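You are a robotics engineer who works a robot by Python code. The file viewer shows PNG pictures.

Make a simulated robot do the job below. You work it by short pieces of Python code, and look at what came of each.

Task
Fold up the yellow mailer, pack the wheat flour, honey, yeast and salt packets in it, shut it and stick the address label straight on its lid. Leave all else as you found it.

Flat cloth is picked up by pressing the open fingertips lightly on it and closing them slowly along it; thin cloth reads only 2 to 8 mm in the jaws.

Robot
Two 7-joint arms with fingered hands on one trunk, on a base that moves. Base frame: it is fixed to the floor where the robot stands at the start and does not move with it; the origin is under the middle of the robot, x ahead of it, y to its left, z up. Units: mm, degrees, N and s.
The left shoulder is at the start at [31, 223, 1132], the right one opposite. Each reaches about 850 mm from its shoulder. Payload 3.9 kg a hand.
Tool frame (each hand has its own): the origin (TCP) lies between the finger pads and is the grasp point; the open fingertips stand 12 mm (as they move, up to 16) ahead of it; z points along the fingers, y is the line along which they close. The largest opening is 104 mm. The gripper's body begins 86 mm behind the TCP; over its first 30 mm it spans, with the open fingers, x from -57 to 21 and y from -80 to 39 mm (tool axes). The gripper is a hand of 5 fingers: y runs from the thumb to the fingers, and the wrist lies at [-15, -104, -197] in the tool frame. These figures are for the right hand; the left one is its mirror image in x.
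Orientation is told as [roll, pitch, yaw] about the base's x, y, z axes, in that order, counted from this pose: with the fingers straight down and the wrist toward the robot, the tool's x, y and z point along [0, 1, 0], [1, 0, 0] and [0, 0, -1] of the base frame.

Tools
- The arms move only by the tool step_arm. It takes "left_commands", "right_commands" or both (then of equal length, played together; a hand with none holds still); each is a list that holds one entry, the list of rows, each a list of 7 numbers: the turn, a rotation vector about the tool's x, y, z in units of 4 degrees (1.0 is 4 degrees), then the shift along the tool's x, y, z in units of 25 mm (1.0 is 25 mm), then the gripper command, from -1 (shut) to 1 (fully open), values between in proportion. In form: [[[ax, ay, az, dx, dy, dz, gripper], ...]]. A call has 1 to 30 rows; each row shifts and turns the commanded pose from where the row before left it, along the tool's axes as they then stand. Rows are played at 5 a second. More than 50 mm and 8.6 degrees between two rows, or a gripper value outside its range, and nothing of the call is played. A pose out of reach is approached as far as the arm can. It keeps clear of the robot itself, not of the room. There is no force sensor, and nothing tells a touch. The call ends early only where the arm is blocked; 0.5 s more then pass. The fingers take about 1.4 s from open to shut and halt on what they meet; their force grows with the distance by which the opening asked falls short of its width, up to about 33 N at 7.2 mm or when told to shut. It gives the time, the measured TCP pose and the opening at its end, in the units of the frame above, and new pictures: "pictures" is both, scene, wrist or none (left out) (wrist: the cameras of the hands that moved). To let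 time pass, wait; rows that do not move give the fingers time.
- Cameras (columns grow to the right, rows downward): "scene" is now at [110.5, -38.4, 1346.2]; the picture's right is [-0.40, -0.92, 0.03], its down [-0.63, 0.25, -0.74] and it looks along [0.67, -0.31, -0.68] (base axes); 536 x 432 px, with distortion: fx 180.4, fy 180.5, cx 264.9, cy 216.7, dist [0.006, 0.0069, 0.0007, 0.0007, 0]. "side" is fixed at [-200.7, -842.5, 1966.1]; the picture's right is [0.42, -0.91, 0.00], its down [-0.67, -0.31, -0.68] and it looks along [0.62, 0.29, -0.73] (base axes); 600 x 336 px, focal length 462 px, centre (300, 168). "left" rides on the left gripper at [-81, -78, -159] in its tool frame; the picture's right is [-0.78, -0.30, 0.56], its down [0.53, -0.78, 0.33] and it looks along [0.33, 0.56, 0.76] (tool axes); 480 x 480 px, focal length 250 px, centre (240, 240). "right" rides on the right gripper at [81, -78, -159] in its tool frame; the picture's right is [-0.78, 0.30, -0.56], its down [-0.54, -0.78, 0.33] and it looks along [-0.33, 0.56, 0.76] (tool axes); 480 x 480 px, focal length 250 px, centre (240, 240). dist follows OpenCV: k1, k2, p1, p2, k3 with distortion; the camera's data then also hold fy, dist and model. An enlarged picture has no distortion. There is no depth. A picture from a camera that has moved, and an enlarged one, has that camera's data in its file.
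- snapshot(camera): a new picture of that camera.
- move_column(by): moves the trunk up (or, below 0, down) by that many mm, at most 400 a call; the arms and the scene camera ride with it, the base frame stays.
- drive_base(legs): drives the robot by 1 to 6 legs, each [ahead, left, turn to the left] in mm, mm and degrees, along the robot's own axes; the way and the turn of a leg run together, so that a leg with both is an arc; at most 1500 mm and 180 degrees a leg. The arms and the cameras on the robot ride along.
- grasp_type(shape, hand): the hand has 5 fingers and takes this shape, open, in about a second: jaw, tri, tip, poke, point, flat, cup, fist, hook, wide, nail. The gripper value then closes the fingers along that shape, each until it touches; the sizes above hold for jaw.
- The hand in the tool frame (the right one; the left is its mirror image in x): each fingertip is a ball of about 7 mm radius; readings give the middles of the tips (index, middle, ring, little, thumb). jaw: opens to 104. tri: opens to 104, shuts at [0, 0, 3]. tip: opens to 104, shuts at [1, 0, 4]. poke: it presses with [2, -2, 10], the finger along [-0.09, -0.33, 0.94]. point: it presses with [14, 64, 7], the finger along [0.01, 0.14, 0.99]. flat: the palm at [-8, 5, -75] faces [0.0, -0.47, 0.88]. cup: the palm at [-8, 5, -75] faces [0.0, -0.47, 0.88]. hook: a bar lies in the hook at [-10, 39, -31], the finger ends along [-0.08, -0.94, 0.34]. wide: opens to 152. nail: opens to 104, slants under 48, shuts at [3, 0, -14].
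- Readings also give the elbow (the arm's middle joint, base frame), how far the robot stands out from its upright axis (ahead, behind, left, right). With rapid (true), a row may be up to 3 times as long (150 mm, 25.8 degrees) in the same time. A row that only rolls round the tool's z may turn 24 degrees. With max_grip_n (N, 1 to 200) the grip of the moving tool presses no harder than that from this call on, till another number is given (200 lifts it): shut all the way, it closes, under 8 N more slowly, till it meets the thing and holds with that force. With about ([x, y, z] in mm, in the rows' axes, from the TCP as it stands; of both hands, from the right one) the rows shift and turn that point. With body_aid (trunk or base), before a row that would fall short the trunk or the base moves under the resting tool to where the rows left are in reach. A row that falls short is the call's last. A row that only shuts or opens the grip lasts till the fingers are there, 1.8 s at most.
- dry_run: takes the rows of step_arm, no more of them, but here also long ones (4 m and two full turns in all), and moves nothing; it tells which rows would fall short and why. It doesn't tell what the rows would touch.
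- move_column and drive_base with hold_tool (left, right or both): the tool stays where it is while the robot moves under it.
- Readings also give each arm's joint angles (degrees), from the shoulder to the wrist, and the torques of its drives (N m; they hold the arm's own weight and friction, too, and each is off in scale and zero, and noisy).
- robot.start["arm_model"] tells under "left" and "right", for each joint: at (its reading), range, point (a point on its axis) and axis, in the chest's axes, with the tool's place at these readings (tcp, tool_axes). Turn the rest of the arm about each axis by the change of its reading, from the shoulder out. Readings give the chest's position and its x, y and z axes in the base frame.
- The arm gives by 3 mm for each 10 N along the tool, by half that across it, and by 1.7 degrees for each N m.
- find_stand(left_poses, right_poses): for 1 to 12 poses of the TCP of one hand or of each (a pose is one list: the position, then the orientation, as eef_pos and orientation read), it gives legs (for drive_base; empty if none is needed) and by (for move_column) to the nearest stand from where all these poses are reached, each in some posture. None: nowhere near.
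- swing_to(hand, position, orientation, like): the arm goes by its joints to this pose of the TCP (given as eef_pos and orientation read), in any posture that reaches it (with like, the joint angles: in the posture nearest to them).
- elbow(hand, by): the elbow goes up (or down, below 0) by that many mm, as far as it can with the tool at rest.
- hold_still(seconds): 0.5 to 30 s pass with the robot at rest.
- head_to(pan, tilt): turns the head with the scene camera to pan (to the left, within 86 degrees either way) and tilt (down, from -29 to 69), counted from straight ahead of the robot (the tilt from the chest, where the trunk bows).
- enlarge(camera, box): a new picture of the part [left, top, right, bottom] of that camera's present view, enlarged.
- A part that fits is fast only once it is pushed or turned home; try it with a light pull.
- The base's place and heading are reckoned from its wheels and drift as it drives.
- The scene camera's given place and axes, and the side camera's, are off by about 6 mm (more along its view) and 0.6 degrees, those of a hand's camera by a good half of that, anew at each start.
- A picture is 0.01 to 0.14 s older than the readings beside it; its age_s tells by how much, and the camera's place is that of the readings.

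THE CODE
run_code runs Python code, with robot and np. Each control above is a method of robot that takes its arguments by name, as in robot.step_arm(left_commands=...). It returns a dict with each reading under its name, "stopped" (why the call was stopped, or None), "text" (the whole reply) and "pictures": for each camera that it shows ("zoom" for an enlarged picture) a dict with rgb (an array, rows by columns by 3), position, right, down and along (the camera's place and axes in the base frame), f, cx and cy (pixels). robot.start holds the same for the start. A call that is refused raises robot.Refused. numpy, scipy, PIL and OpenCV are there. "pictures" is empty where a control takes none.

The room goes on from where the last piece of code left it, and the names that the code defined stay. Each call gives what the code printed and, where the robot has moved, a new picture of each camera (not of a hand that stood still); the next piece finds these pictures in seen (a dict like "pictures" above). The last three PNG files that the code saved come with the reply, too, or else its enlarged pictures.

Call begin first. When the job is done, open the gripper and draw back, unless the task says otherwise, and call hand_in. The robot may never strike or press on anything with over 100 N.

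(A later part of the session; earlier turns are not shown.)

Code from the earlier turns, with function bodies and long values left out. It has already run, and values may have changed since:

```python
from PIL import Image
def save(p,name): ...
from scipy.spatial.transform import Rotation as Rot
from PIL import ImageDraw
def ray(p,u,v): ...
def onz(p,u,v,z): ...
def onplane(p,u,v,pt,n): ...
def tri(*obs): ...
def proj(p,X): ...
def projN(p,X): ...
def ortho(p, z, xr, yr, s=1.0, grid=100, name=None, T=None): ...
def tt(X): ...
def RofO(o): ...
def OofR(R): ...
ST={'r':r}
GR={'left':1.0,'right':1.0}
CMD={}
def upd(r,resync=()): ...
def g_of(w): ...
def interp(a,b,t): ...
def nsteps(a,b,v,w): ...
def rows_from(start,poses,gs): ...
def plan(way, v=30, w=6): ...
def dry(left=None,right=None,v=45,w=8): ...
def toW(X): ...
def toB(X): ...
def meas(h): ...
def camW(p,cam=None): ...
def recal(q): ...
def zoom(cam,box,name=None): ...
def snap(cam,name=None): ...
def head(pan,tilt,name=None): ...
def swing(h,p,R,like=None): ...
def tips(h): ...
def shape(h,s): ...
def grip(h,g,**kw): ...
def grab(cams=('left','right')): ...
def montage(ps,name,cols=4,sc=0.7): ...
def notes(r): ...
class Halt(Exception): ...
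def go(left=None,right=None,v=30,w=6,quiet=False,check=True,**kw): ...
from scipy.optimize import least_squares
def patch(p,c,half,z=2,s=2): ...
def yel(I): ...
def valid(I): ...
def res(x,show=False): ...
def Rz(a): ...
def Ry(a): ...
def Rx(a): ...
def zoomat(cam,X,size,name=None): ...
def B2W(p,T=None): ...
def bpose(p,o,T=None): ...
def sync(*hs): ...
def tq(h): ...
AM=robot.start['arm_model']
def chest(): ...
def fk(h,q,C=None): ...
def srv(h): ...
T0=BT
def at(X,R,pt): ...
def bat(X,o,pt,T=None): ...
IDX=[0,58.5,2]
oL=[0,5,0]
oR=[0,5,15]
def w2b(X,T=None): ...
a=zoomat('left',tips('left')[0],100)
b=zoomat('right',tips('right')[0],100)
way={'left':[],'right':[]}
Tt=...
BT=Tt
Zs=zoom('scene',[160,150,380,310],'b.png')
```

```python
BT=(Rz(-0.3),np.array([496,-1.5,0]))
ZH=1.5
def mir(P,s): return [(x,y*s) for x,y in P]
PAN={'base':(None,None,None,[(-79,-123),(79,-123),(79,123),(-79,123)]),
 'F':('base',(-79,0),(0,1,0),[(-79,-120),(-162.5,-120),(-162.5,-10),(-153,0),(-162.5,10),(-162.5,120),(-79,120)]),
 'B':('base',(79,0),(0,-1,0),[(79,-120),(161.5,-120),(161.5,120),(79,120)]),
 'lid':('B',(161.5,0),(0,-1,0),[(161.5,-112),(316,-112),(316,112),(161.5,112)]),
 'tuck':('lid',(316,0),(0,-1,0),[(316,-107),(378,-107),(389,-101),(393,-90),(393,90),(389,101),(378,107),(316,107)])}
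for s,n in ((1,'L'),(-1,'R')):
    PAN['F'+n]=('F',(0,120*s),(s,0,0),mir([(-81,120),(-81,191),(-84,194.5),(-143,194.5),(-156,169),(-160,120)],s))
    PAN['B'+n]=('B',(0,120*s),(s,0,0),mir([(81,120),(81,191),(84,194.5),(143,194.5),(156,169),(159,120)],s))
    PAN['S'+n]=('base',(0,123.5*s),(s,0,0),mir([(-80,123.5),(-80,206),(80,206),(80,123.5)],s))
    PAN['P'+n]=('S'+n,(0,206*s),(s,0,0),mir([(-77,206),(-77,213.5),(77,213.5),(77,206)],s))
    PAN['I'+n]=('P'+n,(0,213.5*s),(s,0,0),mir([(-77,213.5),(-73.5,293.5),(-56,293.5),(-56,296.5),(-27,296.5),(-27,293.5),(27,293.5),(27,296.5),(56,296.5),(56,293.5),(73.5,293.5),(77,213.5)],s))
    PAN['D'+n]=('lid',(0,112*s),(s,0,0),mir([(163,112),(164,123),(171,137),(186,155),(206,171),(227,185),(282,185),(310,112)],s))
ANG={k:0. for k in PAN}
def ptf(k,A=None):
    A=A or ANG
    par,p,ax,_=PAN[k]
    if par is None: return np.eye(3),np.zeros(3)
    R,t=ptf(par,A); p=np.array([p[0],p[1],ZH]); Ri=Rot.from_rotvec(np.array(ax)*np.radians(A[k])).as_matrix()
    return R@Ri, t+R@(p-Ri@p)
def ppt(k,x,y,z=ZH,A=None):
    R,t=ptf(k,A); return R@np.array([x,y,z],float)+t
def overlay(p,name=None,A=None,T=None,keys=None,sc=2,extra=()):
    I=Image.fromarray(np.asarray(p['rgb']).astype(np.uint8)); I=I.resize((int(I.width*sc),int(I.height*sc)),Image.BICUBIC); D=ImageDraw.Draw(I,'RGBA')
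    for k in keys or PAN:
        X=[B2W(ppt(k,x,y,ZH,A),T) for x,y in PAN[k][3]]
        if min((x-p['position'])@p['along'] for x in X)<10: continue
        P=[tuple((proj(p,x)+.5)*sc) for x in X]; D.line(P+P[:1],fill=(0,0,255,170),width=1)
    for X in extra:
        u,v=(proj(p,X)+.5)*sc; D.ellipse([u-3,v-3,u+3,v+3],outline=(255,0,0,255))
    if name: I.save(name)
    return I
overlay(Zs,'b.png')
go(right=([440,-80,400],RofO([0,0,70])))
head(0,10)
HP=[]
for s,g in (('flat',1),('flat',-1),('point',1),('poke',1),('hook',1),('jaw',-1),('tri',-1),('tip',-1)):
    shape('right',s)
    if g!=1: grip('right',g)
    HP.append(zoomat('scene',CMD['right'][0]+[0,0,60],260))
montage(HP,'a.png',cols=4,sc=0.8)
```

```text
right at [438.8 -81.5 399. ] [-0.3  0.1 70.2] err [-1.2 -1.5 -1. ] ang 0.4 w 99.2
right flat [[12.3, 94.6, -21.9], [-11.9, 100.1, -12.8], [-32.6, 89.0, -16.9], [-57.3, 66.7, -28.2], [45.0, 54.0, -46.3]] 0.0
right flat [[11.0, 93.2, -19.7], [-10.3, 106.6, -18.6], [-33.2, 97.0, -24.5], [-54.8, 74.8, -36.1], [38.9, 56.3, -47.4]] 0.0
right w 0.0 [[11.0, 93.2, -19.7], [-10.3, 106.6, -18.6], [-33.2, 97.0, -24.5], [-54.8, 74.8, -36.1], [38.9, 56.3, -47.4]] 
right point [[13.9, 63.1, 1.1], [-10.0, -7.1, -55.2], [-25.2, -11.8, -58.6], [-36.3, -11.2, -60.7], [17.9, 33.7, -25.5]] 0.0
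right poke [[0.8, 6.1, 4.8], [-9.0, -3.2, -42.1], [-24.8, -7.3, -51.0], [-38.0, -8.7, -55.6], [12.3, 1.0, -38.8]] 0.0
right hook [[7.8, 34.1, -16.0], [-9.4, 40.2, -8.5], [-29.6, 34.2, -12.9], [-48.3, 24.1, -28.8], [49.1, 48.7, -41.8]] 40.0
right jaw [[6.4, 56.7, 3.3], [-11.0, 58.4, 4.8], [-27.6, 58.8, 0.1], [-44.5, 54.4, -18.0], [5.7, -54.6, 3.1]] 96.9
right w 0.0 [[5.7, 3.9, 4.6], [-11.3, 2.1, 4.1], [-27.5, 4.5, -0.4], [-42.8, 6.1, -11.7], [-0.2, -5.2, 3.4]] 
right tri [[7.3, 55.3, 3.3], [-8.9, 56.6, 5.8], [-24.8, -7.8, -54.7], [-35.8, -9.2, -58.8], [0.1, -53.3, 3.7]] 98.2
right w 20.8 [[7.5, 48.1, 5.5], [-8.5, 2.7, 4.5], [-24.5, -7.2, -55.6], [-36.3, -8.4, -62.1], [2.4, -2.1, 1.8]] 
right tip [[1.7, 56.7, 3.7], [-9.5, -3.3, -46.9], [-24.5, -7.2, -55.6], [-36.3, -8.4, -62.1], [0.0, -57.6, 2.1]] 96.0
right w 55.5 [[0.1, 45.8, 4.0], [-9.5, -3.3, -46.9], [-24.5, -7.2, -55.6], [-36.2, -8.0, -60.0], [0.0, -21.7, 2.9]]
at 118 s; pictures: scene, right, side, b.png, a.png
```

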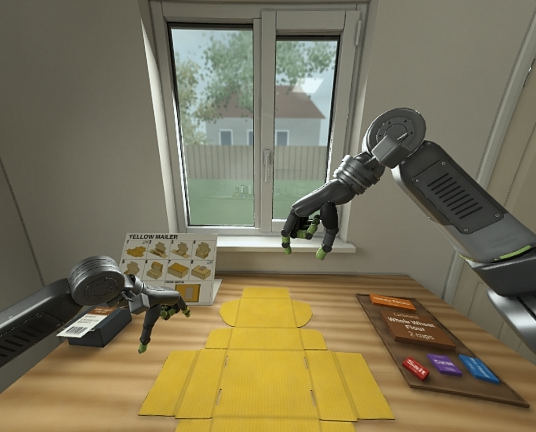

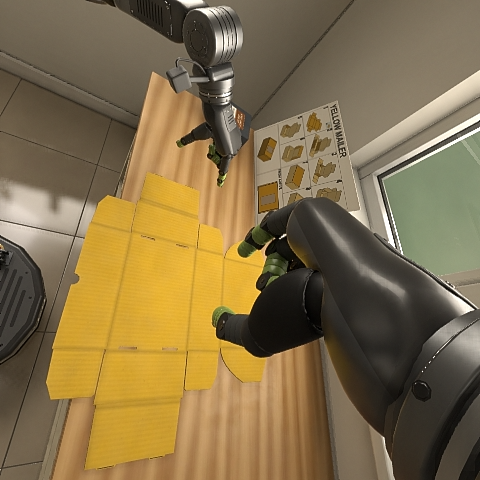

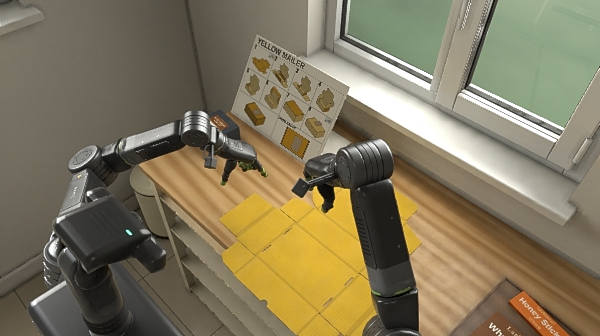

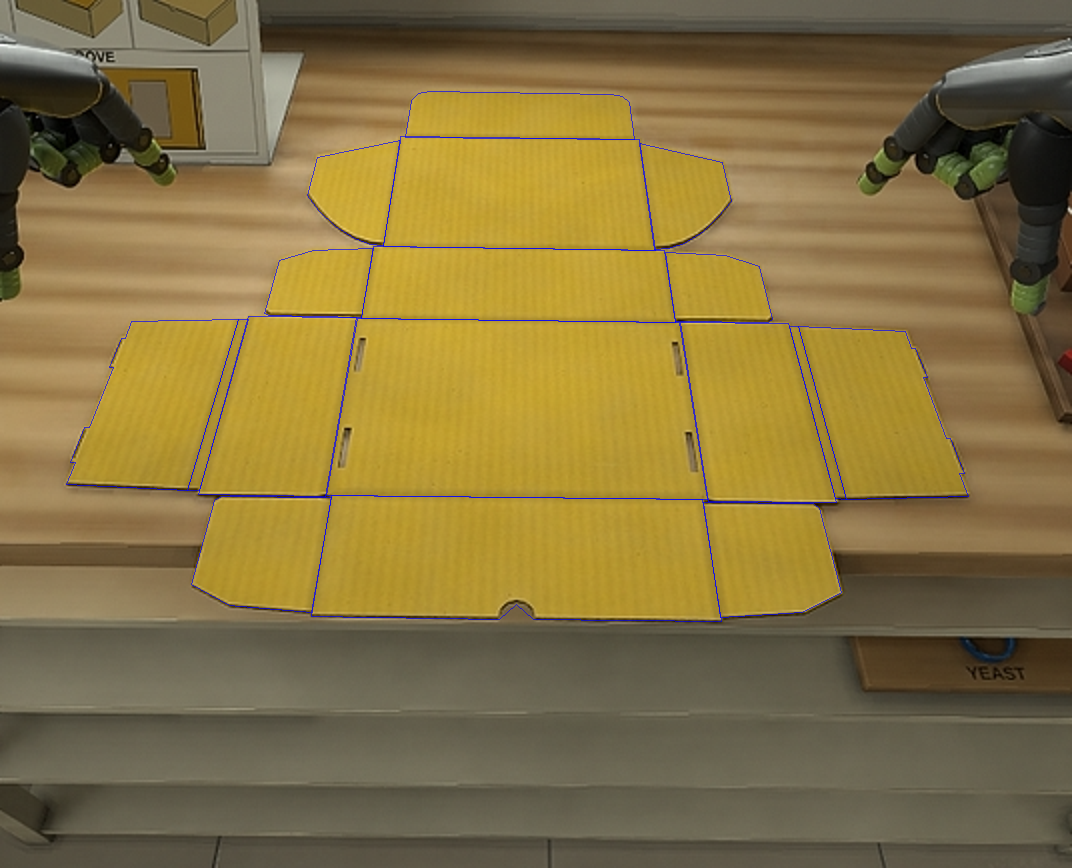

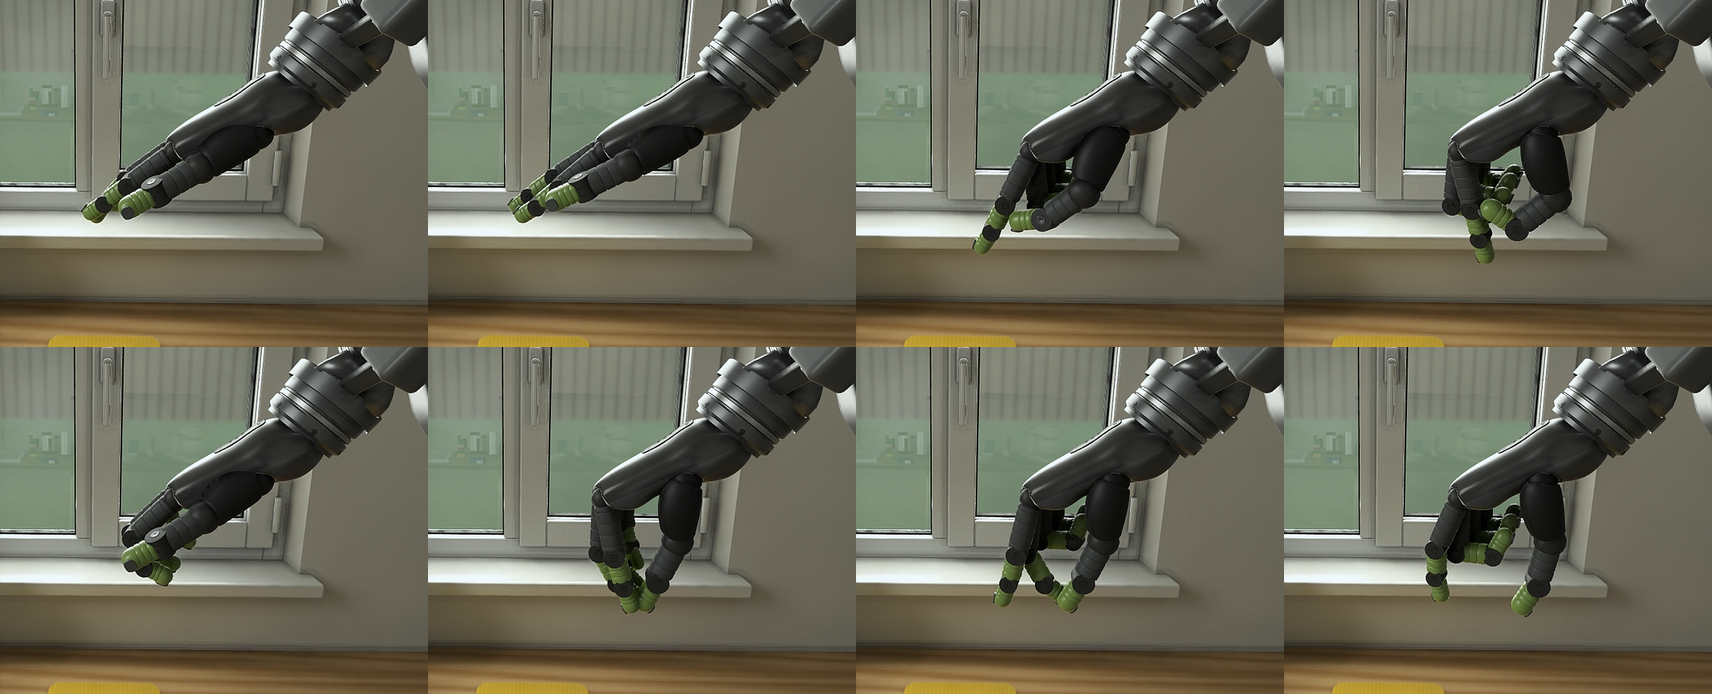

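```python
def drive(*legs,**kw):
    r=robot.drive_base(legs=[[float(x) for x in l] for l in legs],**kw); upd(r); sync(); fixcmd()
    print('base',toW(list(r['robot x, y, heading'][:2])+[850])[:2],r['robot x, y, heading'][2]+19.5,r['stopped'],notes(r))
def fixcmd(*hs):
    for h in hs or GR: CMD[h]=(meas(h)[0]+srv(h),CMD[h][1])
def wait(s=0.5): upd(robot.hold_still(seconds=s))
shape('right','flat'); shape('left','jaw'); head(0,48)
go(right=([450,-200,250],RofO([0,-10,40])))
drive([-110,0,0])
MID=[-11,103,-16]
def wallpt(k,r,ang,y,off=8.5):
    A=dict(ANG);A[k]=ang
    if k=='F': return ppt(k,-79-r,y,ZH-off,A)
    if k=='B': return ppt(k,79+r,y,ZH-off,A)
go(left=bpose([15,40,60],[0,0,-70]))
go(left=bpose([15,40,18],[0,0,-70]),v=15); fixcmd('left')
go(left=bpose([15,40,10],[0,0,-70]),v=5)
print(tips('left'),tq('left'))
dry(right=[bat([-200,-60,120],[0,-40,25],MID),bat([-190,-50,-18],[0,-42,25],MID),bat([-141,-40,-18],[0,-42,25],MID),bat(wallpt('F',62,45,-40),[0,-35,25],MID),bat(wallpt('F',62,90,-40),[0,-25,25],MID),bat(wallpt('F',62,125,-40),[0,-15,25],MID)])
```

```text
right flat [[11.8, 91.9, -19.6], [-10.9, 104.3, -16.7], [-34.5, 89.8, -15.9], [-54.8, 68.1, -29.6], [45.5, 53.2, -45.4]] 96.2
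left jaw [[-5.4, 59.1, 2.6], [11.0, 52.4, 3.7], [28.0, 56.1, 0.5], [42.8, 47.5, -13.6], [-0.5, -59.5, 2.0]] 98.3
right at [ 449.8 -201.5  250.4] [  0.1 -10.   40.5] err [-0.2 -1.5  0.4] ang 0.5 w 0.0
base [-115.8    0.6] 0.10000000000000142 None []
left at [511.5  37.3  58.4] [  0.5   0.1 -70.4] err [ 0.3 -1.1 -1.6] ang 0.5 w 101.6
left at [511.6  37.4  17.8] [  0.3   0.1 -70.2] err [ 0.4 -1.  -0.2] ang 0.3 w 101.6
left at [513.2  37.3  13.4] [  0.6  -0.5 -70.2] err [ 2.  -1.1  3.4] ang 0.8 w 101.3
[[528.1 -20.1  11.3]
 [543.4 -13.5   9.8]
 [559.6 -10.   14.3]
 [573.4  -2.5  33.5]
 [492.6  93.1  10.9]] [16.  -2.6  2.1  4.3  0.1  0.3  0.1]
right hand would fall short: row 1, 2, 3 (row 1: joint 4 at its end (1 is at the shoulder); short by 148.0 mm and 19.0 degrees; another posture of the arm reaches the last pose; with body_aid the robot looks for a place from which the rows are in reach)
right fingertips at the last pose, as now bent (base frame): [[357.0, -590.0, 914.0], [370.0, -612.0, 911.0], [362.0, -634.0, 914.0], [340.0, -659.0, 920.0], [310.0, -565.0, 925.0]]
at 131 s; pictures: scene, right, left, side
```

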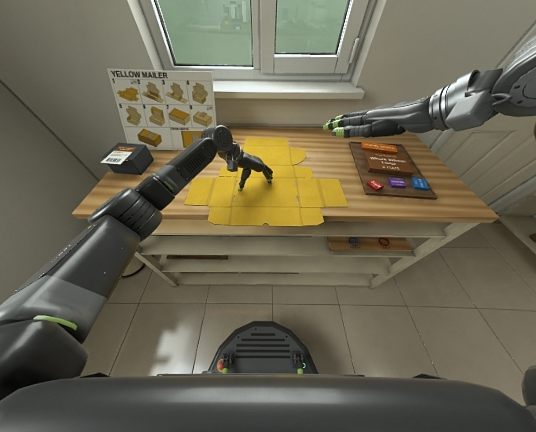

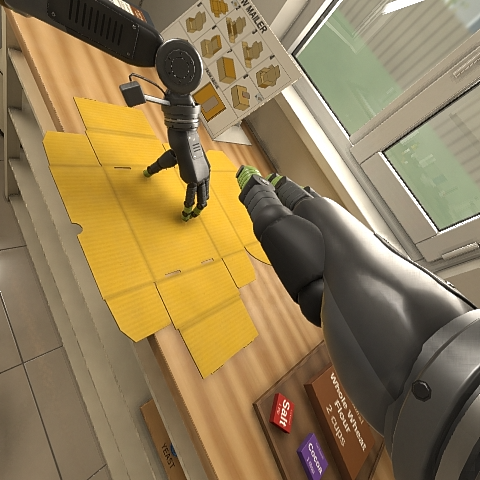

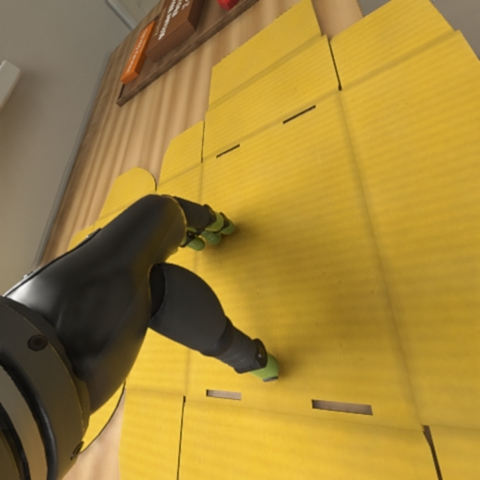

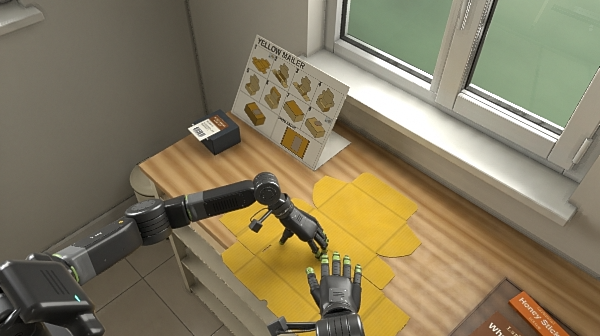

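```python
W1=[bat([-200,-120,150],[0,-30,60],MID),bat([-200,-70,-20],[0,-42,45],MID),bat([-185,-55,-20],[0,-42,30],MID),bat([-143,-40,-20],[0,-42,28],MID)]
W2=[bat(wallpt('F',62,a,-40),[0,-42+a*0.2,28],MID) for a in range(0,130,10)]
d=dry(right=W1+W2)
if d['text'].startswith('every'):
    go(right=W1[:3])
    print(tips('right'))
```

```text
every row is in reach
right fingertips at the last pose, as now bent (base frame): [[350.0, -589.0, 916.0], [365.0, -610.0, 914.0], [358.0, -632.0, 916.0], [337.0, -659.0, 920.0], [302.0, -567.0, 925.0]]
right at [ 249.   -78.4 -101.7] [ -0.3 -41.9  29.7] err [ 1.   0.2 -0.9] ang 0.3 w 0.0
[[ 289.9  -41.2  -19.1]
 [ 311.9  -54.8  -16.4]
 [ 313.3  -78.   -18.7]
 [ 303.7 -109.9  -24.1]
 [ 237.2  -37.4  -29.3]]
at 136 s; pictures: scene, right, side
```

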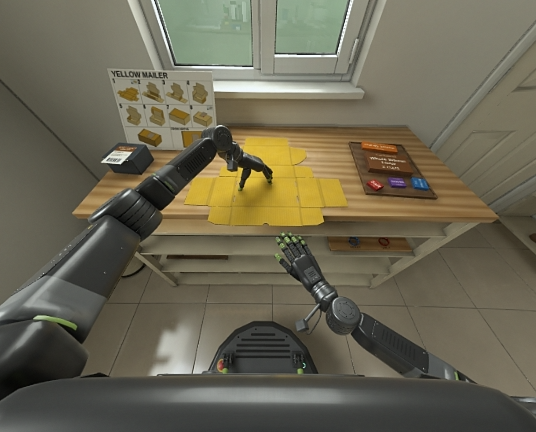

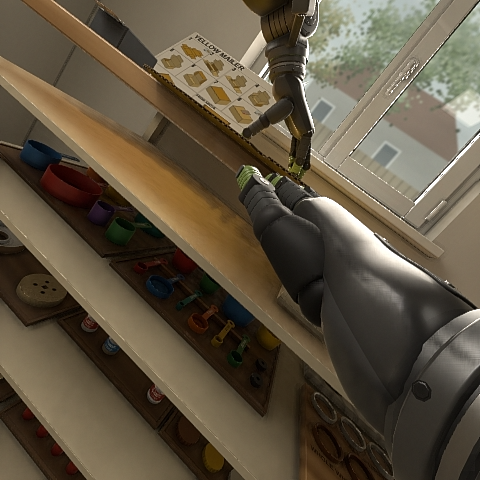

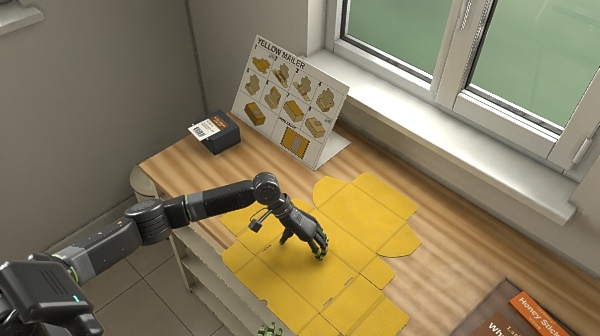

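```python
def look(name='a.png',box=None,size=620,c=None,A=None,keys=None,sc=2):
    p=zoom('scene',box) if box else zoomat('scene',B2W([0,0,40]) if c is None else c,size)
    overlay(p,name,A=A,keys=keys,sc=sc); return p
look('b.png')
go(right=W1[3:],v=12); t0=tq('right'); print(t0)
for i in range(0,6):
    go(right=W2[i],v=8,quiet=True); print(i*10,tq('right')-t0,ST['r']['right_fingertips'][1],meas('right')[0]-CMD['right'][0])
ANG['F']=50
look('a.png')
```

```text
right at [ 291.3  -62.1 -100. ] [  0.1 -41.9  27.7] err [ 2.  -0.5  0.8] ang 0.1 w 0.0
[ 4.6  4.1  3.5  6.4 -0.6 -0.4  0.1]
0 [ 1.6 -0.2 -0.1  0.1 -0.  -0.1 -0.1] [-10.8, 105.2, -17.3] [-0.4  0.9 -0.5]
10 [ 2.1  0.2  0.4  0.7 -0.2 -0.3 -0. ] [-10.0, 105.1, -17.9] [-0.3  1.  -2.6]
20 [ 3.3  0.4  1.1  0.7 -0.5 -0.4 -0.1] [-10.0, 105.1, -17.9] [-1.1 -0.7 -1.7]
30 [ 4.2  0.   2.4  0.4 -0.9 -0.6  0. ] [-10.0, 105.1, -17.9] [-0.5 -0.9 -0.6]
40 [ 5.9 -0.4  2.9  0.8 -1.  -0.8 -0.1] [-10.8, 105.4, -19.0] [-1.1  0.2 -2.2]
50 [ 7.1 -0.5  4.1 -0.  -1.4 -0.7 -0.1] [-11.2, 105.2, -18.6] [-2.4 -0.6 -1.8]
at 143 s; pictures: scene, right, left, side, b.png, a.png
```

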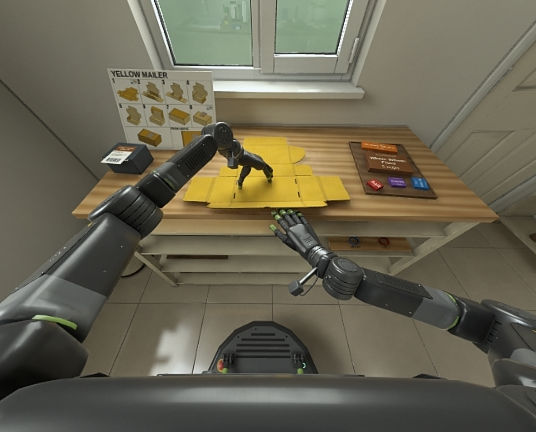

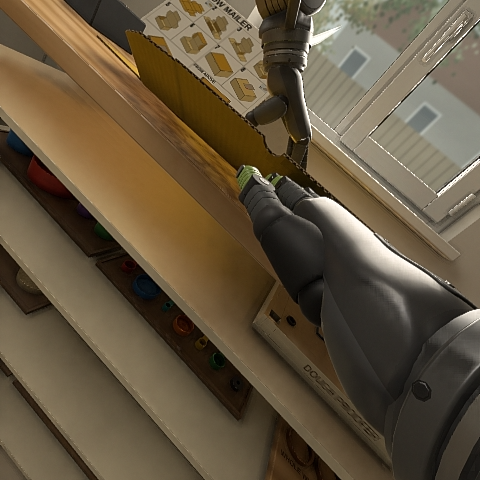

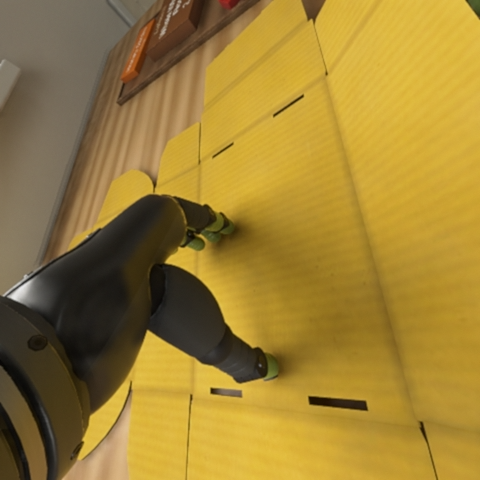

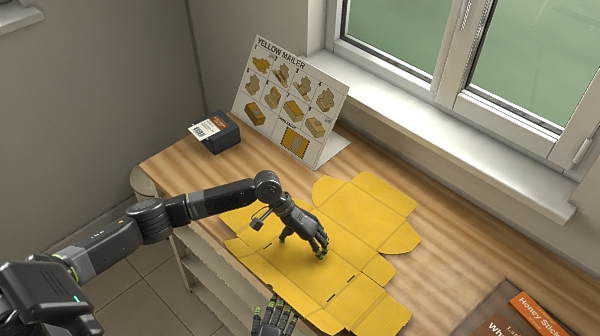

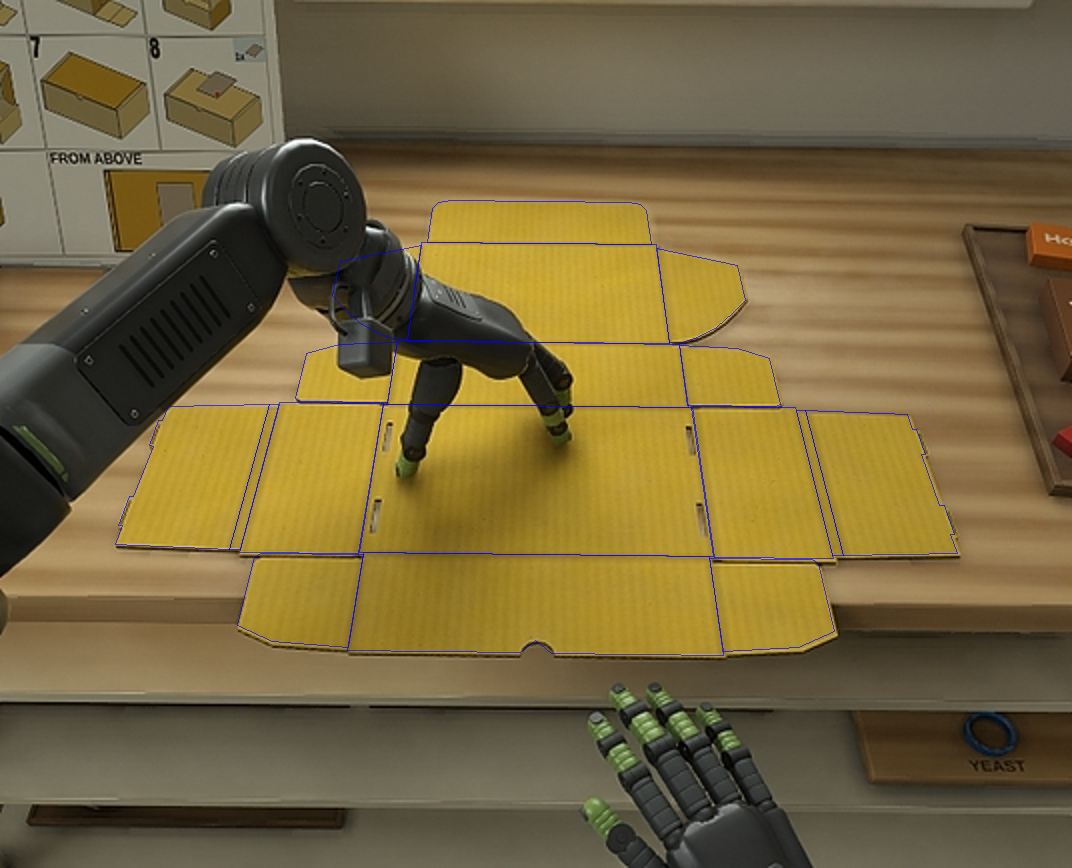

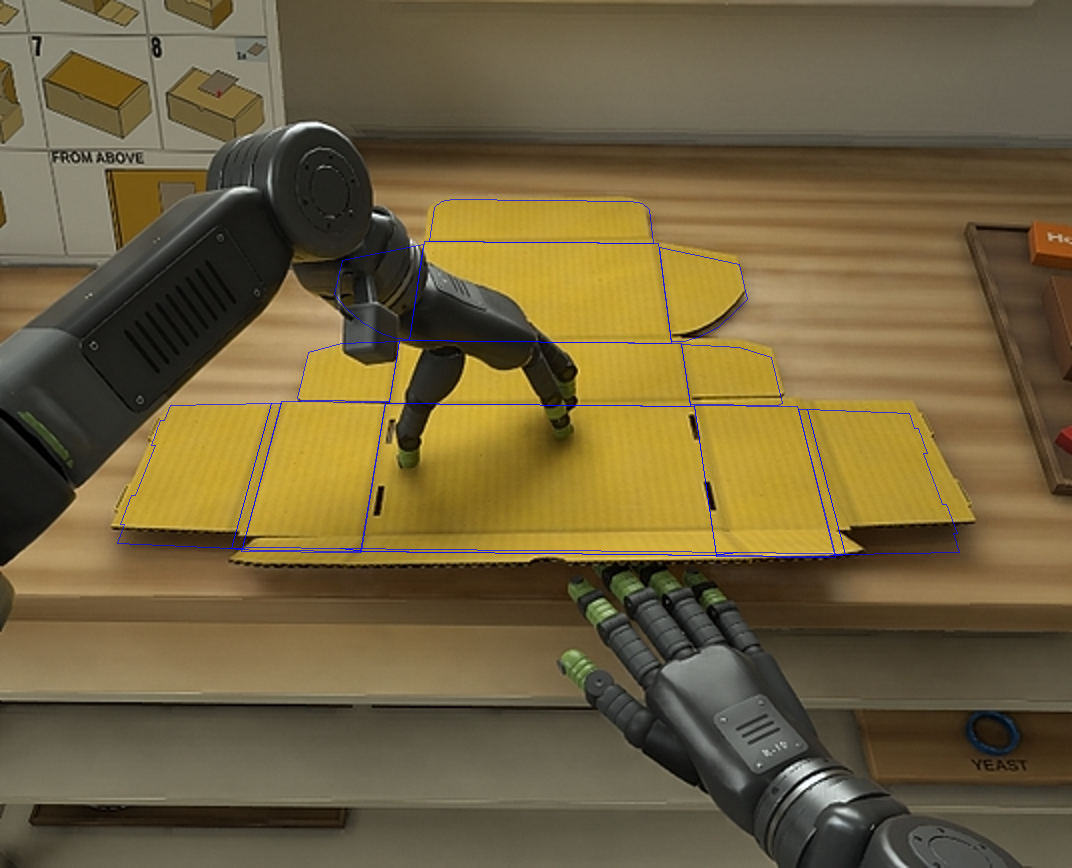

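```python
print('left err',meas('left')[0]-CMD['left'][0],OofR(meas('left')[1]),tips('left'),tq('left'))
go(right=[W2[3],W2[1],W1[3]],v=10)
go(left=bpose([15,40,45],[0,0,-70]),v=15)
ANG['F']=0
look('a.png')
```

```text
left err [1.6 0.1 9.3] [  0.6   0.3 -70.1] [[527.8 -18.9  16.3]
 [543.9 -15.2  15.9]
 [559.2  -8.8  19.4]
 [573.2  -1.6  38.5]
 [492.5  93.8  18.9]] [10.8 -3.1  0.   3.5  0.3 -0.3  0.1]
right at [ 289.7  -61.9 -101.2] [  0.3 -42.   27.6] err [ 0.3 -0.2 -0.4] ang 0.2 w 0.0
left at [510.9  37.7  44.9] [  0.1  -0.1 -70.2] err [-0.3 -0.7 -0.1] ang 0.2 w 96.8
at 149 s; pictures: scene, right, left, side, a.png
```

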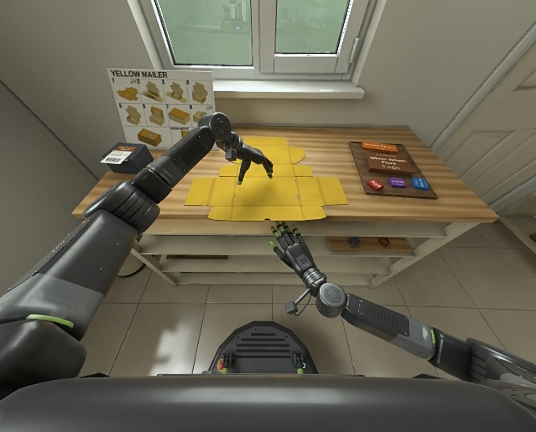

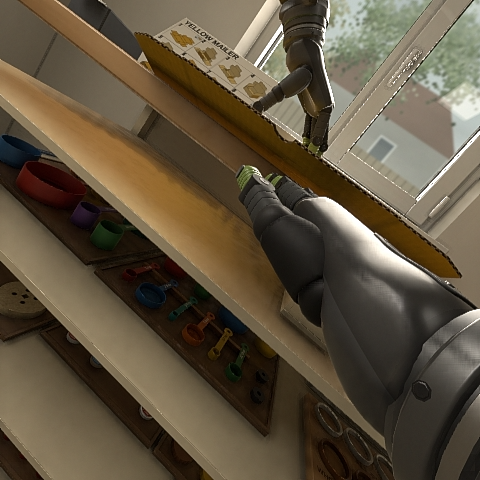

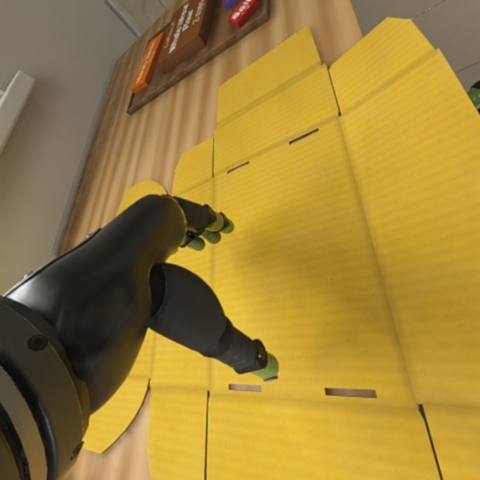

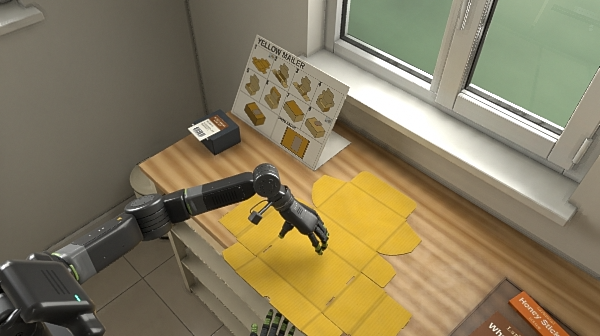

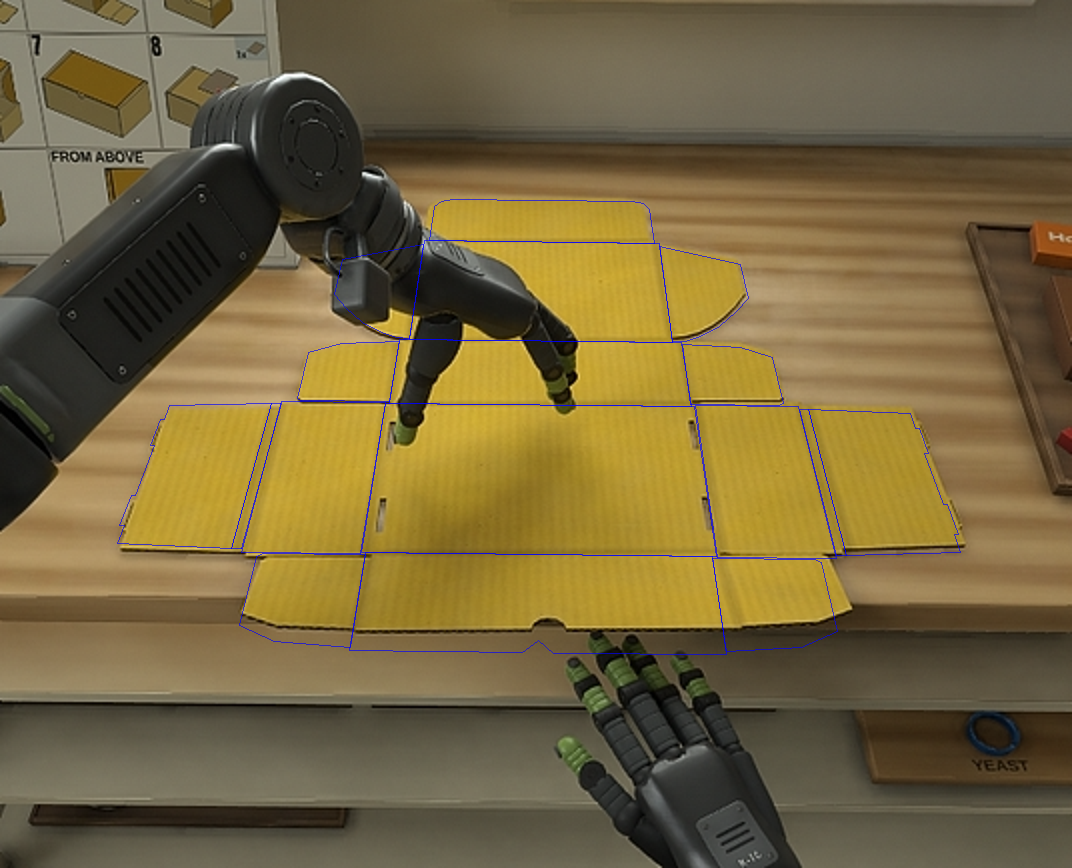

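```python
def fit(obs,free=('x','y','yaw'),sc=2,apply=True):
    global BT
    yaw0=np.degrees(np.arctan2(BT[0][1,0],BT[0][0,0])); P0={'x':BT[1][0],'y':BT[1][1],'z':BT[1][2],'yaw':yaw0,'pitch':0,'roll':0,**ANG}
    def un(x):
        P=dict(P0); P.update(zip(free,x)); return (Rz(P['yaw'])@Ry(P['pitch'])@Rx(P['roll']),np.array([P['x'],P['y'],P['z']])),{k:P[k] for k in ANG}
    def f(x):
        T,A=un(x); out=[]
        for p,k,xy,uv in obs:
            X=B2W(ppt(k,xy[0],xy[1],xy[2] if len(xy)>2 else ZH,A),T)
            out+=list((proj(p,X)-(np.array(uv)/sc-.5))*((X-p['position'])@p['along'])/p['f'])
        return np.r_[out,(np.array(x)-[P0[k] for k in free])*0.002]
    s=least_squares(f,[P0[k] for k in free]); print({k:round(float(v),1) for k,v in zip(free,s.x)},'res',np.linalg.norm(s.fun[:2*len(obs)].reshape(-1,2),axis=1))
    if apply:
        BT,A=un(s.x); ANG.update(A)
    return s
p=look(None)
fit([(p,'SL',(-80,206),(245,553)),(p,'IL',(-73.5,293.5),(120,547)),(p,'IR',(-73.5,-293.5),(964,546)),(p,'BR',(81,-191),(782,401)),(p,'BL',(81,191),(298,401)),(p,'F',(-162.5,120),(357,630)),(p,'F',(-162.5,-120),(742,626))],('x','y','yaw','F'))
go(left=bpose([-48,20,45],[0,0,-88]))
go(left=bpose([-48,20,18],[0,0,-88]),v=15); fixcmd('left'); tl=tq('left')
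go(left=bpose([-48,20,9],[0,0,-88]),v=5); print(tips('left'),tq('left')-tl)
W2=[bat(wallpt('F',66,a,-25),[0,-42+a*0.2,25],MID) for a in range(0,130,10)]
go(right=W2[1],v=10)
for i in (3,5,7,8):
    go(right=[W2[i-1],W2[i]],v=8,quiet=True); print(i*10,ST['r']['right_fingertips'][1],meas('right')[0]-CMD['right'][0],meas('left')[0]-CMD['left'][0],tq('left')-tl)
ANG['F']=80
p=look('a.png')
```

```text
{'x': 497.9, 'y': -4.1, 'yaw': 0.8, 'F': 14.3} res [1.5 1.2 1.  1.8 3.2 1.7 1.4]
left at [448.6  14.7  44.7] [ -0.2   0.2 -87.3] err [-1.  -0.5 -0.3] ang 0.3 w 96.8
left at [449.9  15.   17.8] [ -0.3   0.2 -87.2] err [ 0.3 -0.2 -0.2] ang 0.4 w 96.8
left at [449.2  14.6  13.5] [  0.3  -0.8 -87.2] err [-0.4 -0.6  4.5] ang 0.9 w 96.6
[[446.7 -44.7  11.7]
 [463.1 -43.5  11.5]
 [479.7 -44.3  14.6]
 [495.3 -41.1  33.6]
 [445.8  74.1  11. ]] [-3.4  0.9 -1.3 -1.2 -0.6 -0.3 -0. ]
right at [285.5 -51.5 -72.6] [ -0.3 -40.1  25.7] err [-0.8 -0.3  1.3] ang 0.4 w 0.0
30 [-11.3, 104.0, -16.0] [-0.4  0.3 -0.5] [-0.2 -1.   4.8] [-3.1  1.  -1.7 -1.4 -0.7 -0.5  0. ]
50 [-9.6, 106.4, -18.5] [-1.1  2.  -0.8] [-0.4 -0.8  5.5] [-3.8  0.3 -2.1 -1.5 -0.6 -0.8 -0. ]
right hand would fall short: row 3 (row 3: joint 5 at its end (1 is at the shoulder); short by 4.0 mm and 1.0 degrees; another posture of the arm reaches the last pose; with body_aid the robot looks for a place from which the rows are in reach)
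right fingertips at the last pose, as now bent (base frame): [[305.0, -562.0, 915.0], [319.0, -582.0, 915.0], [312.0, -605.0, 916.0], [289.0, -631.0, 915.0], [256.0, -538.0, 916.0]]
Traceback (most recent call last):
  File "code34", line 25, in <module>
    go(right=[W2[i-1],W2[i]],v=8,quiet=True); print(i*10,ST['r']['right_fingertips'][1],meas('right')[0]-CMD['right'][0],meas('left')[0]-CMD['left'][0],tq('left')-tl)
    ~~^^^^^^^^^^^^^^^^^^^^^^^^^^^^^^^^^^^^^^
  File "code15", line 15, in go
    print(d['text']); raise Halt('not in reach')
                      ^^^^^^^^^^^^^^^^^^^^^^^^^^
Halt: not in reach
at 159 s; pictures: scene, right, left, side, 238_zoom.png
```

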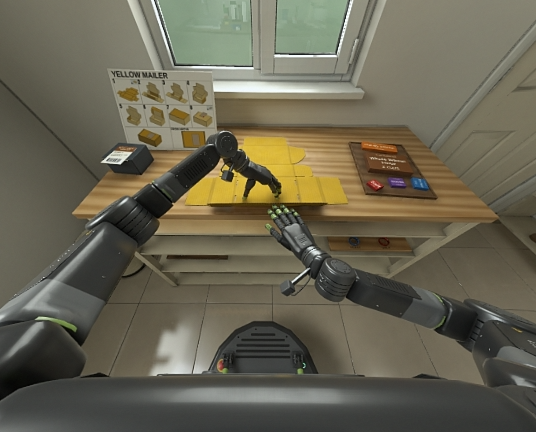

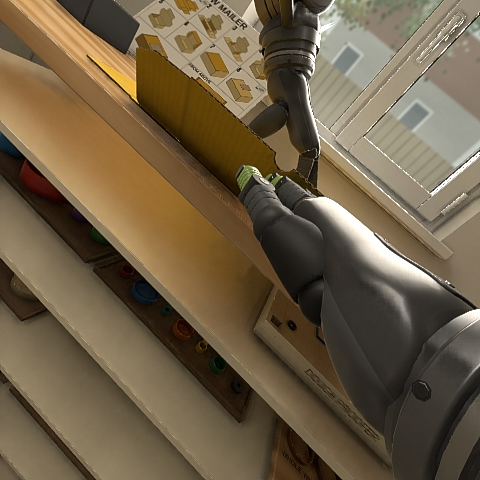

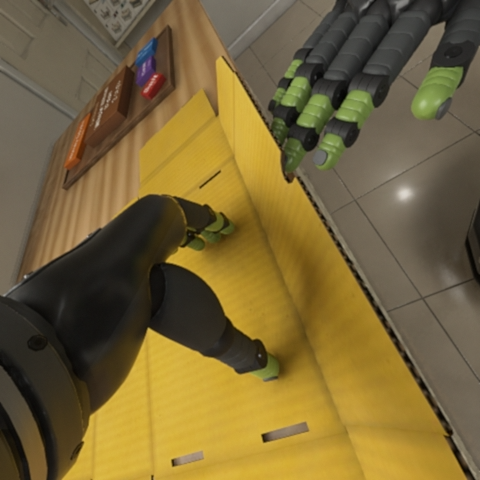

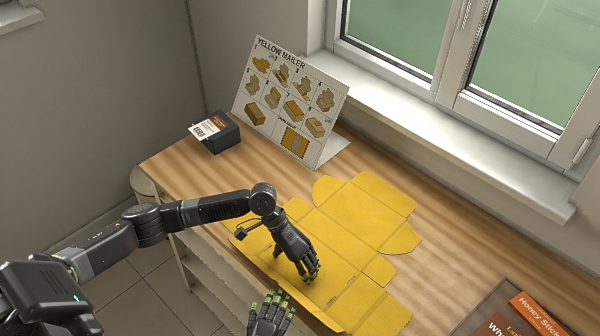

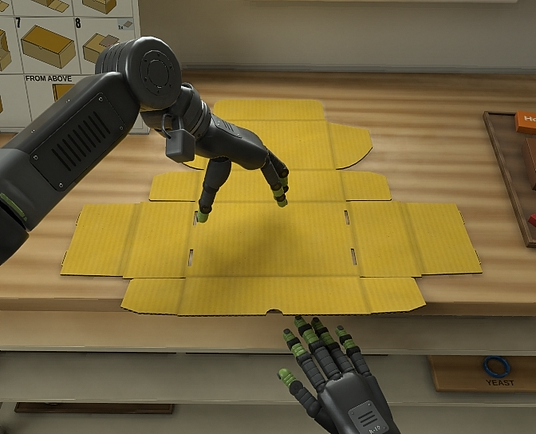

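```python
print(ST['r']['right_joint angles'],ST['r']['left_joint angles'])
def ik(h,P,q0,wq=0.02,C=None):
    rg=np.array(AM[h]['range']); C=C or chest(); q0=np.clip(np.array(q0,float),rg[:,0]+.1,rg[:,1]-.1); q=q0.copy()
    for it in range(80):
        p,R,ax,pt=fk(h,q,C)
        e=np.r_[(P[0]-p)/200,Rot.from_matrix(P[1]@R.T).as_rotvec()]
        if np.linalg.norm(e)<1e-3: break
        J=np.vstack([np.cross(ax,p-pt).T/200,ax.T]); 
        dq=J.T@np.linalg.solve(J@J.T+0.003*np.eye(6),e)
        lim=((q<=rg[:,0]+.01)&(dq<0))|((q>=rg[:,1]-.01)&(dq>0))
        if lim.any(): J[:,lim]=0; dq=J.T@np.linalg.solve(J@J.T+0.003*np.eye(6),e)
        dq=np.degrees(dq); dq*=min(1,20/np.abs(dq).max()); q=np.clip(q+dq,rg[:,0],rg[:,1])
    return q,np.linalg.norm(e)*200
def postures(h,Ps,n=40,show=6,C=None):
    rg=np.array(AM[h]['range']); out=[]; rs=np.random.RandomState(0)
    for i in range(n):
        q=rg[:,0]+(rg[:,1]-rg[:,0])*(0.15+0.7*rs.rand(7)); Q=[]
        for P in Ps:
            q,e=ik(h,P,q,C=C)
            if e>1: break
            Q.append(q)
        else:
            Q=np.array(Q); mg=min((Q-rg[:,0]).min(),(rg[:,1]-Q).min()); out.append((mg,Q))
    out.sort(key=lambda x:-x[0])
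    for mg,Q in out[:show]: print('mg %.0f'%mg,Q[0].round(),Q[-1].round(),'elbow',fk(h,Q[0],C)[3][3].round())
    return [o[1] for o in out]
Qs=postures('right',[bat([-170,-25,40],[0,-32,25],MID)]+W2[5:],show=12)
```

```text
[31.1, 45.7, -67.3, 132.5, 163.5, 55.6, -114.4] [71.2, 15.8, -59.5, 64.0, 87.4, -74.0, -49.4]
mg 7 [-18.   2. -17. 137.  10. -47. -14.] [ 15.  -3. -13. 125.  10. -82.  -9.] elbow [-188. -226.  -25.]
mg 7 [-16.   9. -20. 137.   6. -46.  -5.] [ 17.   3. -17. 125.  12. -80.  -2.] elbow [-176. -260.  -26.]
mg 7 [-15.  12. -22. 137.   3. -46.   1.] [ 18.   7. -20. 125.  13. -79.   2.] elbow [-169. -278.  -26.]
mg 7 [-17.   6. -19. 137.   8. -47.  -9.] [ 16.   0. -15. 125.  11. -81.  -5.] elbow [-182. -246.  -26.]
mg 7 [ 26.  48. -71. 137. -25. -58.  69.] [ 53.  43. -67. 125.  20. -64.  54.] elbow [  13. -448.   71.]
mg 7 [ 45.  50. -91. 137. -28. -64.  83.] [ 70.  45. -86. 125.  19. -60.  68.] elbow [  67. -455.  114.]
mg 7 [ 28.  48. -73. 137. -26. -59.  70.] [ 55.  43. -69. 125.  20. -63.  56.] elbow [  19. -449.   76.]
mg 7 [ 15.  44. -59. 137. -22. -54.  59.] [ 44.  39. -56. 125.  20. -67.  45.] elbow [ -24. -434.   45.]
mg 2 [-22. -15.  -8. 137.  20. -52. -38.] [ 13. -21.  -2. 124.   4. -84. -28.] elbow [-203. -130.   -7.]
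mg 1 [-22. -16.  -8. 137.  20. -52. -39.] [ 13. -22.  -2. 124.   3. -84. -29.] elbow [-203. -127.   -6.]
mg 0 [-22. -17.  -7. 137.  21. -53. -40.] [ 13. -23.  -2. 124.   3. -84. -30.] elbow [-203. -122.   -4.]
mg 0 [-23. -23.  -4. 137.  23. -55. -48.] [ 13. -23.  -1. 124.   3. -84. -30.] elbow [-201.  -89.    8.]
at 159 s; pictures: none, as the robot has not moved
```

```python
p50=snap('left')
go(right=bat([-185,-50,30],[0,-34,27],MID),v=15)
go(right=[bat([-170,-150,120],[0,-38,40],MID),bat([-100,-230,220],[0,-38,45],MID)])
print(ST['r']['right_joint angles'])
P=bat([-100,-230,220],[0,-25,45],MID)
q,e=ik('right',P,[70,60,-70,130,40,-60,50]); print(q,e)
swing('right',*P,like=q)
ANG['F']=35
p=look('a.png'); overlay(snap('left'),'b.png')
ANG['F']=52; overlay(p50,'c.png')
```

```text
right at [242.4 -83.9 -38.8] [  0.1 -34.2  27.9] err [ 1.5 -1.2  2.1] ang 0.2 w 0.0
right at [ 344.9 -277.7  143.1] [ -0.  -37.9  45.8] err [ 1.2  1.3 -0.9] ang 0.1 w 0.0
[-12.2, 114.7, -10.3, 116.4, 51.3, 27.5, 40.9]
[ 74.2  89.6 -67.2 116.3 120.7 -35.6 -34. ] 0.09389408382525571
right swung [ 333.5 -289.6  162.6] [  0.3 -25.   46. ] None [53.0, 89.2, -45.2, 116.2, 120.0, -36.5, -33.1]
at 168 s; pictures: scene, right, left, side, a.png, b.png, c.png
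```

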